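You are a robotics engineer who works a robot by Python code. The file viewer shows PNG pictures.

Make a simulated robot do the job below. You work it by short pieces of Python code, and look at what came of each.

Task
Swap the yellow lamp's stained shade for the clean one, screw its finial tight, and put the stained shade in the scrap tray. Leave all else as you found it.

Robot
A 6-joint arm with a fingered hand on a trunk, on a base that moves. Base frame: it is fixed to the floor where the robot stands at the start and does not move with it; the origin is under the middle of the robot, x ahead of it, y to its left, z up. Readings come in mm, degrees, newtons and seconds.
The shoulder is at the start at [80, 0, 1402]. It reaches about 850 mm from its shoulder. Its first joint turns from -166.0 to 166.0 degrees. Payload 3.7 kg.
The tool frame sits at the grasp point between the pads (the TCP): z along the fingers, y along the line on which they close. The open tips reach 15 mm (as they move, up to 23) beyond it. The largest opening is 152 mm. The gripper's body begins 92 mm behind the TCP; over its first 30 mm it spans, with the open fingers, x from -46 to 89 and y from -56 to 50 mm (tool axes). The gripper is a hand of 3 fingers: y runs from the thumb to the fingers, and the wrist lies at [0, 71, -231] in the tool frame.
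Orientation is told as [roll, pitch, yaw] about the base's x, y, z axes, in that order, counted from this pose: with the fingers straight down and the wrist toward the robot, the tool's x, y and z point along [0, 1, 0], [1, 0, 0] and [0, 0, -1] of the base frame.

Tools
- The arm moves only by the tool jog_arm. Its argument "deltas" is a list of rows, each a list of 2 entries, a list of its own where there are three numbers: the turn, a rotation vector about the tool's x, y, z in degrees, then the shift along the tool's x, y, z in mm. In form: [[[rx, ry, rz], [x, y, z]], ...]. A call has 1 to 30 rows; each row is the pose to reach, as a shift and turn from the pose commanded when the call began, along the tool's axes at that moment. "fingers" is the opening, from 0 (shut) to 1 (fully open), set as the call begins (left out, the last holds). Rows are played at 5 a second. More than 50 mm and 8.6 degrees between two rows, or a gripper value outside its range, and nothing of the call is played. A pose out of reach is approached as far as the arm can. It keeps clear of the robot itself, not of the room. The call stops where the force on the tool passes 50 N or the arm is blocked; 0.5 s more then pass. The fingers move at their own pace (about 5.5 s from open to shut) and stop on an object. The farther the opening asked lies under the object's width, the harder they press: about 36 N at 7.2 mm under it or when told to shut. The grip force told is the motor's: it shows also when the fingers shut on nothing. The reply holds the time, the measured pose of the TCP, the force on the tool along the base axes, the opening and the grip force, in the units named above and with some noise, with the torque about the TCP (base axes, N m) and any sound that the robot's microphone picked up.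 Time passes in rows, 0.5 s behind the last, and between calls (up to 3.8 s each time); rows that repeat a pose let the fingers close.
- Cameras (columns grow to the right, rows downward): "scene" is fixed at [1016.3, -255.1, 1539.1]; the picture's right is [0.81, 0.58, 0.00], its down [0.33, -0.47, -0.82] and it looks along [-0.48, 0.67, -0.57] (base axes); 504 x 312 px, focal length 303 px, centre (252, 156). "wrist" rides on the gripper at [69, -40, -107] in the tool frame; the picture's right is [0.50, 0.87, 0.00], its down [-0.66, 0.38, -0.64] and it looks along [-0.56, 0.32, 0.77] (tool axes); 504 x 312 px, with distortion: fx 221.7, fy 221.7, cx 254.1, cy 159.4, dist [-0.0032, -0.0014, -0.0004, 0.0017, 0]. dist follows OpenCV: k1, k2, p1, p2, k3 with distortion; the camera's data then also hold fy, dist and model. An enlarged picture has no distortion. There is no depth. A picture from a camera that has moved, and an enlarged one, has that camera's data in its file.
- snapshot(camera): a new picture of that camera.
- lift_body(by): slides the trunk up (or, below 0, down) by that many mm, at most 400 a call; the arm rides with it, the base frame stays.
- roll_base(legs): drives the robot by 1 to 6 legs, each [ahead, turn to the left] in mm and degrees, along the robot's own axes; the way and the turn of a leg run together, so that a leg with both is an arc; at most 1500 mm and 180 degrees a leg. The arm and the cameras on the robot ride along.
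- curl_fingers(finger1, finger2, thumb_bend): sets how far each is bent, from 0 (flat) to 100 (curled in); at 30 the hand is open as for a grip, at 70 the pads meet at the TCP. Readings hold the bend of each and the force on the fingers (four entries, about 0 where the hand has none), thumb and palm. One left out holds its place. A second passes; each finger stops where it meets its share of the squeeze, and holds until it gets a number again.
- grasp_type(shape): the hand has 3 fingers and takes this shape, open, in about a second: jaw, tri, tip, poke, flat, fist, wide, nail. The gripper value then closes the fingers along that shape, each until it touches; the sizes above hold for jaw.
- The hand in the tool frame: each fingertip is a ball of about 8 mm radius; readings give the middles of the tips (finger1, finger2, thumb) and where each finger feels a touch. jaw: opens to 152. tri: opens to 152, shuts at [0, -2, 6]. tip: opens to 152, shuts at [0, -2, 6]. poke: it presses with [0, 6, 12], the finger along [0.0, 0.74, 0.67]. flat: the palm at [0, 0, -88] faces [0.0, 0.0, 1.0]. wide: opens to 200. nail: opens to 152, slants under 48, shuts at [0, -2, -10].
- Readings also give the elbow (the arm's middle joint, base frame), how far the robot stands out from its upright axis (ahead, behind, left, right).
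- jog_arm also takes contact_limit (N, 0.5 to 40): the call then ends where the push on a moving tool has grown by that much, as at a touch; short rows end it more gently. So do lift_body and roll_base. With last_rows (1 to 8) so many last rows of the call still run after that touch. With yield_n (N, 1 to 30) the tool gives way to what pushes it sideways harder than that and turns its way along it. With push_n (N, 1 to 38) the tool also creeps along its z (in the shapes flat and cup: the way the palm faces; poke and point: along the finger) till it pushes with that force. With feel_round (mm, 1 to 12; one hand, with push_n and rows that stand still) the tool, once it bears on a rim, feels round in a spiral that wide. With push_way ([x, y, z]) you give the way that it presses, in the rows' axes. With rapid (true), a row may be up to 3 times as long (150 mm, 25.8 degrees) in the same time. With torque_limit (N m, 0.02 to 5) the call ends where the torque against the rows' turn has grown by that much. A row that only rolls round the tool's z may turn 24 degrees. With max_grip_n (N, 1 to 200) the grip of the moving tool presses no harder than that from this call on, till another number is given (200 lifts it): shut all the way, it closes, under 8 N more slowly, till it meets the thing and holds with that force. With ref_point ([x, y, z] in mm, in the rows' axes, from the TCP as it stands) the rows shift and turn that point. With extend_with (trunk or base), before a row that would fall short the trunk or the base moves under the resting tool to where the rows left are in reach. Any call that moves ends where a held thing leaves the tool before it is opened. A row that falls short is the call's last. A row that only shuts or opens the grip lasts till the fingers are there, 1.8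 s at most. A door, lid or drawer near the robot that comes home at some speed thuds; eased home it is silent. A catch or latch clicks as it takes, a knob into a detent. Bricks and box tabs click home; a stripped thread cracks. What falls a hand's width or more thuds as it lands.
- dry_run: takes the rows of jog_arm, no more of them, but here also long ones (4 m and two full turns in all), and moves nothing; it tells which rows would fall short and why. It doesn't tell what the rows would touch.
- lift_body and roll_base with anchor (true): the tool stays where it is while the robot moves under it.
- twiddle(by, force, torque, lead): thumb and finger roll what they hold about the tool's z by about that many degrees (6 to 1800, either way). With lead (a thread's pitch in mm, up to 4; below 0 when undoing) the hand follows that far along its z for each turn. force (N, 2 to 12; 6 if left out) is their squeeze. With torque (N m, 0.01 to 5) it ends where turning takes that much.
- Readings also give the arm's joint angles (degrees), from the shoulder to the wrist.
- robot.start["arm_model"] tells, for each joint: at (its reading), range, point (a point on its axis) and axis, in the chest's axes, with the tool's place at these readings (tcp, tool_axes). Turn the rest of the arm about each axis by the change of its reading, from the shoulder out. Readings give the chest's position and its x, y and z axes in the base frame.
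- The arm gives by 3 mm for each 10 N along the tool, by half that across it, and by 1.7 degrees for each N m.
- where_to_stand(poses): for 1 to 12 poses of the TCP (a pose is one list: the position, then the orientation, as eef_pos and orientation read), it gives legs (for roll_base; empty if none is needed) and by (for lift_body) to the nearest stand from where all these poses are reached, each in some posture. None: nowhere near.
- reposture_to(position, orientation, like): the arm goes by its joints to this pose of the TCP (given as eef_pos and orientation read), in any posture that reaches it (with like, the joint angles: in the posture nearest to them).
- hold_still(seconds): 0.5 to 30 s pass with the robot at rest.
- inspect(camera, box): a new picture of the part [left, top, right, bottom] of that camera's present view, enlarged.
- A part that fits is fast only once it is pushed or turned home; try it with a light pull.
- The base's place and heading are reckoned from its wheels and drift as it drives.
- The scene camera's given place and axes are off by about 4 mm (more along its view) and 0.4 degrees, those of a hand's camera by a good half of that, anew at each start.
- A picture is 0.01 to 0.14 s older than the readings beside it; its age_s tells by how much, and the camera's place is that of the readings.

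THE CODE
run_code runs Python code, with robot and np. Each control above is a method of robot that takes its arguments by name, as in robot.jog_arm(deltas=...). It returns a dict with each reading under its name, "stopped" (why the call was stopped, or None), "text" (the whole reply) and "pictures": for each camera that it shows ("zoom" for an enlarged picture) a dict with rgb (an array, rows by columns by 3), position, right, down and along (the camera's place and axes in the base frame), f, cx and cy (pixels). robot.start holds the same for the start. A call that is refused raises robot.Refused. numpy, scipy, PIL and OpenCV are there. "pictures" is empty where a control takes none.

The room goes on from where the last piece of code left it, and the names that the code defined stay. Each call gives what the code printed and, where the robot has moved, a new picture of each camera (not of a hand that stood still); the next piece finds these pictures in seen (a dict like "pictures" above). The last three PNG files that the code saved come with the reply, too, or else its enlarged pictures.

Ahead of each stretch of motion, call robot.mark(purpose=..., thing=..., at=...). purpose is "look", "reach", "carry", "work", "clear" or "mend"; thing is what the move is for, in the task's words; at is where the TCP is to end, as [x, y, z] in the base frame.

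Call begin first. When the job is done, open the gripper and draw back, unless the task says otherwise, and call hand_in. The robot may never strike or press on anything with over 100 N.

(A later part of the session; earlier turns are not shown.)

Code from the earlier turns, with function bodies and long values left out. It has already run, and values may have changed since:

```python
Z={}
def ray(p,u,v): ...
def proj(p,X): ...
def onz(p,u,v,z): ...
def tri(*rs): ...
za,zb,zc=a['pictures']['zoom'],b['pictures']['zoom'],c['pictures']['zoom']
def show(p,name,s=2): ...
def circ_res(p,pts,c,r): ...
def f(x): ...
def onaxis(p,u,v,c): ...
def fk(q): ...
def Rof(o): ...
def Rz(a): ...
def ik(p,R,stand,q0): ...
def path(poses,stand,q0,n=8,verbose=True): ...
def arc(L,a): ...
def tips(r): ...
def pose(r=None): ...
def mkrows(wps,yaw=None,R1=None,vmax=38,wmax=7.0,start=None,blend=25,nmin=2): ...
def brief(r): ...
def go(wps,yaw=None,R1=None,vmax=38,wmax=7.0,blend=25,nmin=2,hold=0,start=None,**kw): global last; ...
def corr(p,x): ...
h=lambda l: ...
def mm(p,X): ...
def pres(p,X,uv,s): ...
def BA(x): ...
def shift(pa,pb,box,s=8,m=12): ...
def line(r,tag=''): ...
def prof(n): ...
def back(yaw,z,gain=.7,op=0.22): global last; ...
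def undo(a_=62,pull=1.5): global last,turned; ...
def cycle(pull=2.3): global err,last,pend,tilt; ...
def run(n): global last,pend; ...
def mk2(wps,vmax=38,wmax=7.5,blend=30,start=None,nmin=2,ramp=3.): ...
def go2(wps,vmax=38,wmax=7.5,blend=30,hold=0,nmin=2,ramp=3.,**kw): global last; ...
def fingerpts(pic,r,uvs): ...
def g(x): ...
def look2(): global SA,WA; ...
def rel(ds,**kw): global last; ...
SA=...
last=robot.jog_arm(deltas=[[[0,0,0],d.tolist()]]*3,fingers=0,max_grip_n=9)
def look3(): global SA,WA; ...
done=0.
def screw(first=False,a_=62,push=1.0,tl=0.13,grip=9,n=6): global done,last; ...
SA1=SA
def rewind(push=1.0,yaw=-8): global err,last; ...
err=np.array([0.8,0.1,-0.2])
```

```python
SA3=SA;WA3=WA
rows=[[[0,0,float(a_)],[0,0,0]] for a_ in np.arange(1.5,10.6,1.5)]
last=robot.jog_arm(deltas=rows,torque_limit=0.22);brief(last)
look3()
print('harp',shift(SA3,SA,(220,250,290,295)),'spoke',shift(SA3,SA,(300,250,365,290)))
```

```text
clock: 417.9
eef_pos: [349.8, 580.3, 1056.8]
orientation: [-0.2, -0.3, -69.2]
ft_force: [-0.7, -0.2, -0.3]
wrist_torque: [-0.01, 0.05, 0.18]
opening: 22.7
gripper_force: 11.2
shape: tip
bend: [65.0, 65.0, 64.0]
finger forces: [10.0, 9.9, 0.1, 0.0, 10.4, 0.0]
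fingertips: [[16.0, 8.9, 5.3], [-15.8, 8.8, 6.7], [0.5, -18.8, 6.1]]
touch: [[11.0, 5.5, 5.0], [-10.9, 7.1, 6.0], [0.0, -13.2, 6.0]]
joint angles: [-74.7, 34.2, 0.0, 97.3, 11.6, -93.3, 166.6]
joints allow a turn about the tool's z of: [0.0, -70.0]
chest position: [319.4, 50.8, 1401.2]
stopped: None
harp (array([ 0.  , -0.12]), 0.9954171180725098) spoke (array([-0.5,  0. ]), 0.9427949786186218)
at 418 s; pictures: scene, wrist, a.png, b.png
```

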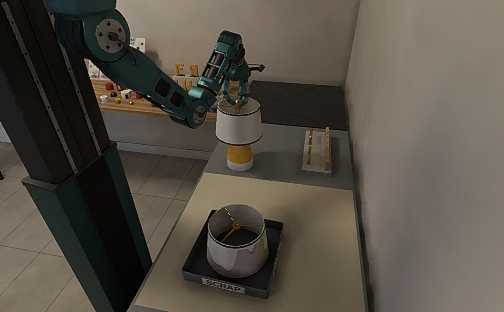

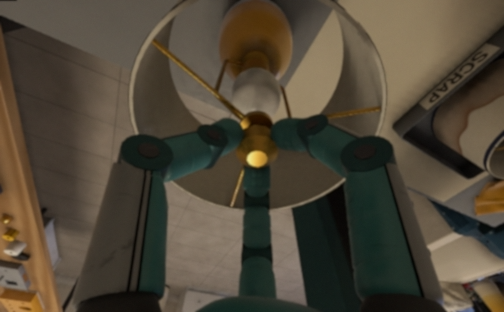

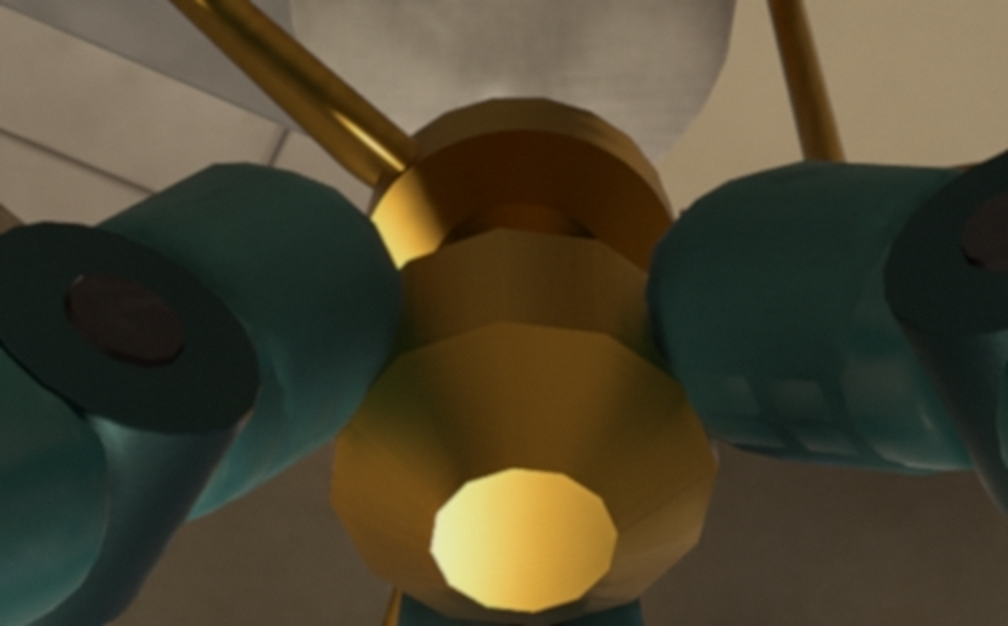

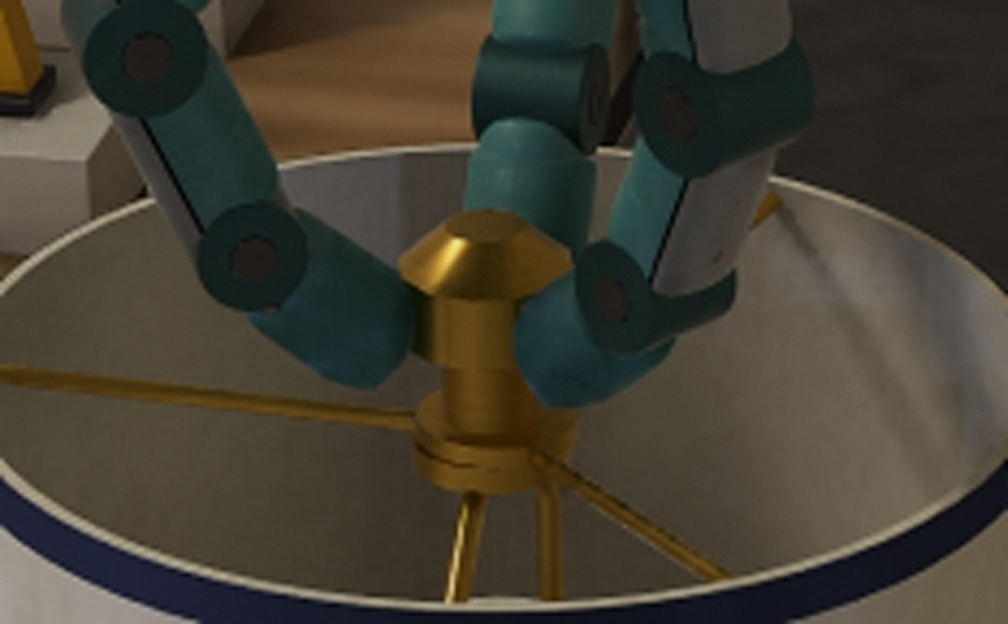

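```python
robot.mark(purpose='clear',thing='finial',at=[230,560,1165])
p,_=pose()
rows=[[[0,0,0],[0,0,-0.3]],[[0,0,0],[0,0,-0.6]]]+mk2([[p[0],p[1],1125,-60],[230,560,1165,-40]],vmax=30,ramp=4.)
t=robot.dry_run(deltas=rows)['text'];print(t)
if t.startswith('every'):
    last=robot.jog_arm(deltas=rows,fingers=1.0);brief(last)
    E1=robot.inspect(camera='scene',box=[224,93,254,117])['pictures']['zoom'];show(E1,'a.png')
    E2=robot.inspect(camera='scene',box=[205,92,275,175])['pictures']['zoom'];show(E2,'b.png')
    E3=robot.inspect(camera='scene',box=[160,190,310,310])['pictures']['zoom'];show(E3,'c.png')
    print('finial vs start',shift(Z['fin2'],E1,(195,72,292,160)),'lamp base',shift(Z['lamp'],E2,(195,215,310,298)),'tray',shift(zc,E3,(110,225,345,290)))
```

```text
every row is in reach
fingertips at the last pose, as now bent (base frame): [[247.0, 566.0, 1159.0], [226.0, 542.0, 1158.0], [215.0, 572.0, 1158.0]]
clock: 422.8
eef_pos: [230.5, 559.2, 1163.8]
orientation: [0.4, -0.2, -40.5]
ft_force: [-0.9, -0.1, -0.2]
wrist_torque: [0.02, 0.0, -0.04]
opening: 151.9
gripper_force: 0.1
shape: tip
bend: [30.0, 30.0, 30.0]
finger forces: [0.0, 0.0, 0.0, 0.1, 0.0, 0.0]
fingertips: [[73.1, 42.7, 6.9], [-73.0, 42.7, 6.4], [0.5, -84.5, 5.2]]
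joint angles: [-86.6, 47.7, 0.0, 97.9, 22.6, -109.8, 159.5]
joints allow a turn about the tool's z of: [20.0, -20.0]
chest position: [319.4, 50.9, 1401.2]
stopped: None
finial vs start (array([0.12, 0.25]), 0.9619815945625305) lamp base (array([0.  , 0.12]), 0.9908406734466553) tray (array([-0.12,  0.  ]), 0.9553492665290833)
at 423 s; pictures: scene, wrist, a.png, b.png, c.png
```

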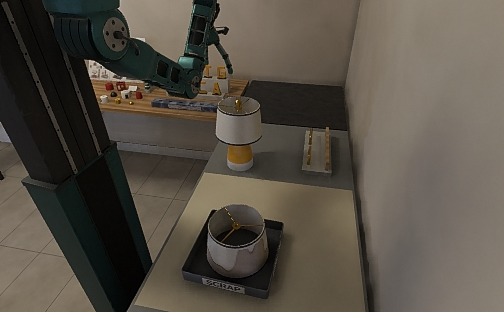

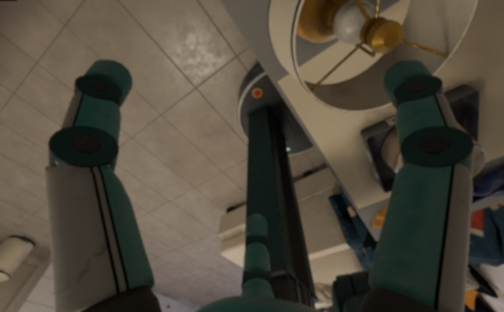

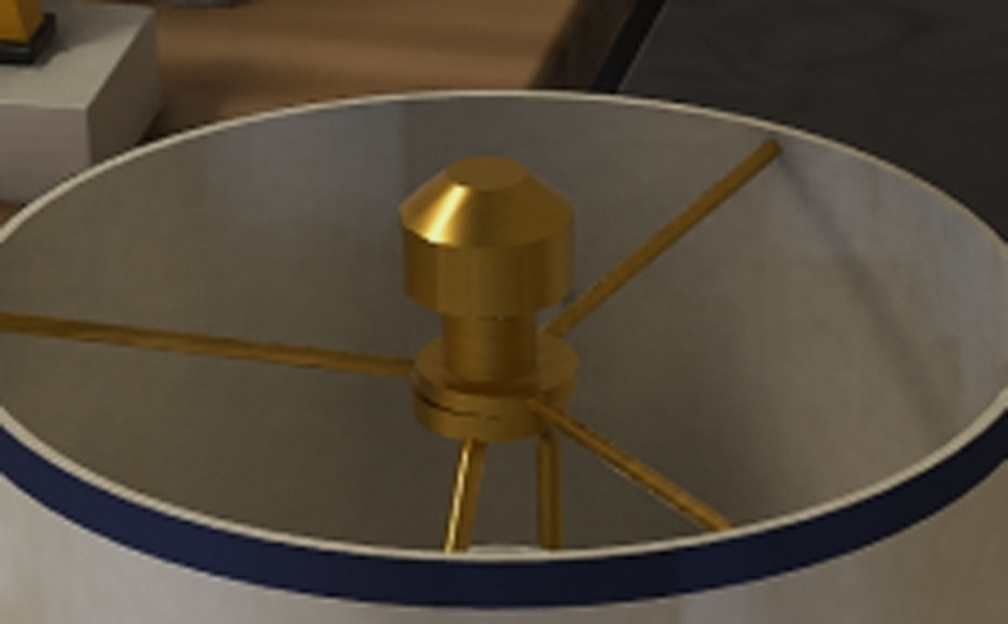

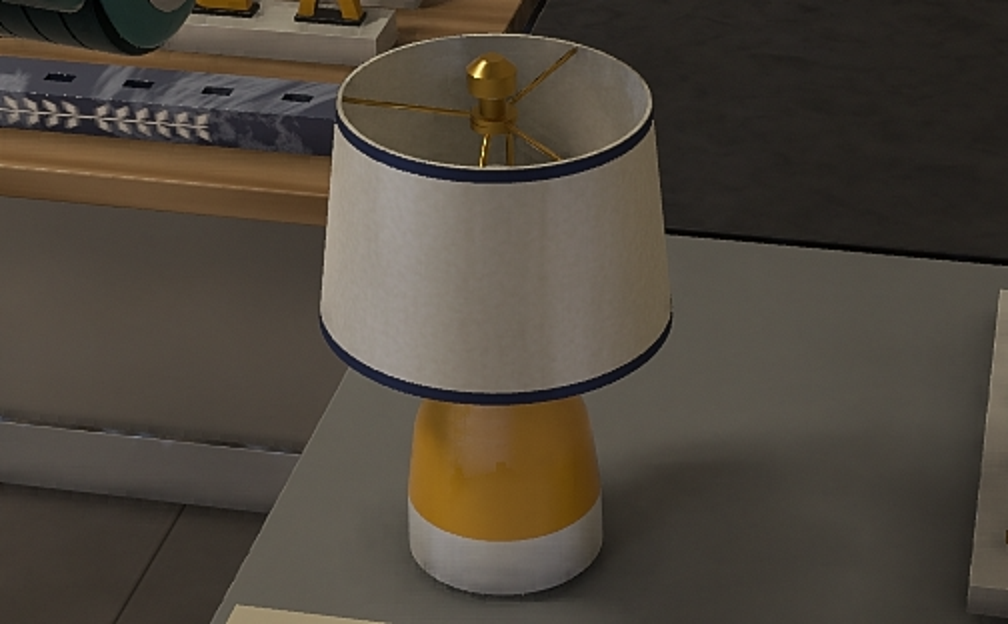

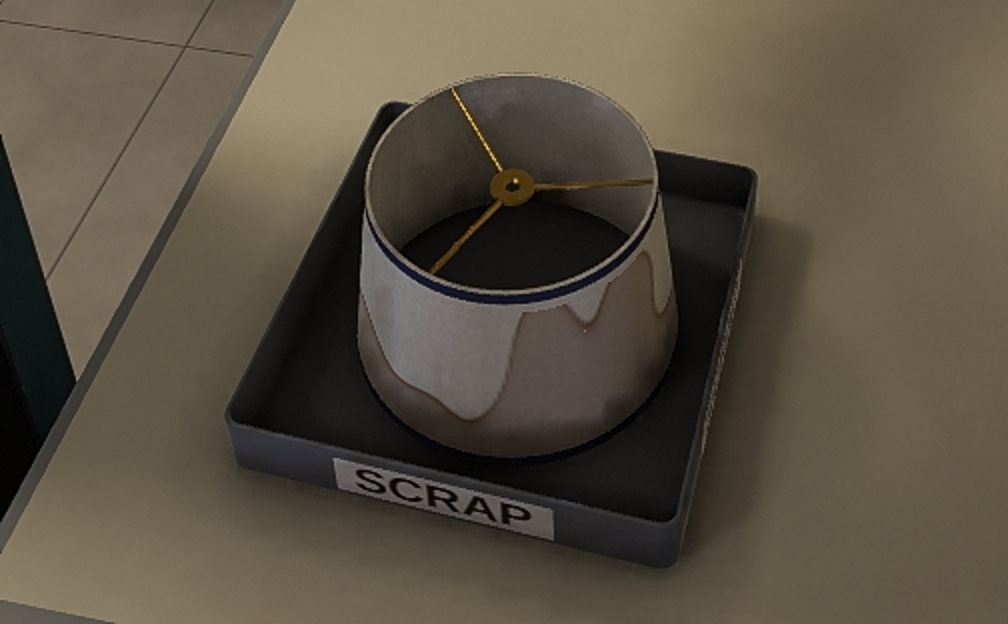

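Request:
hand_in()

```text
Handed in.
```

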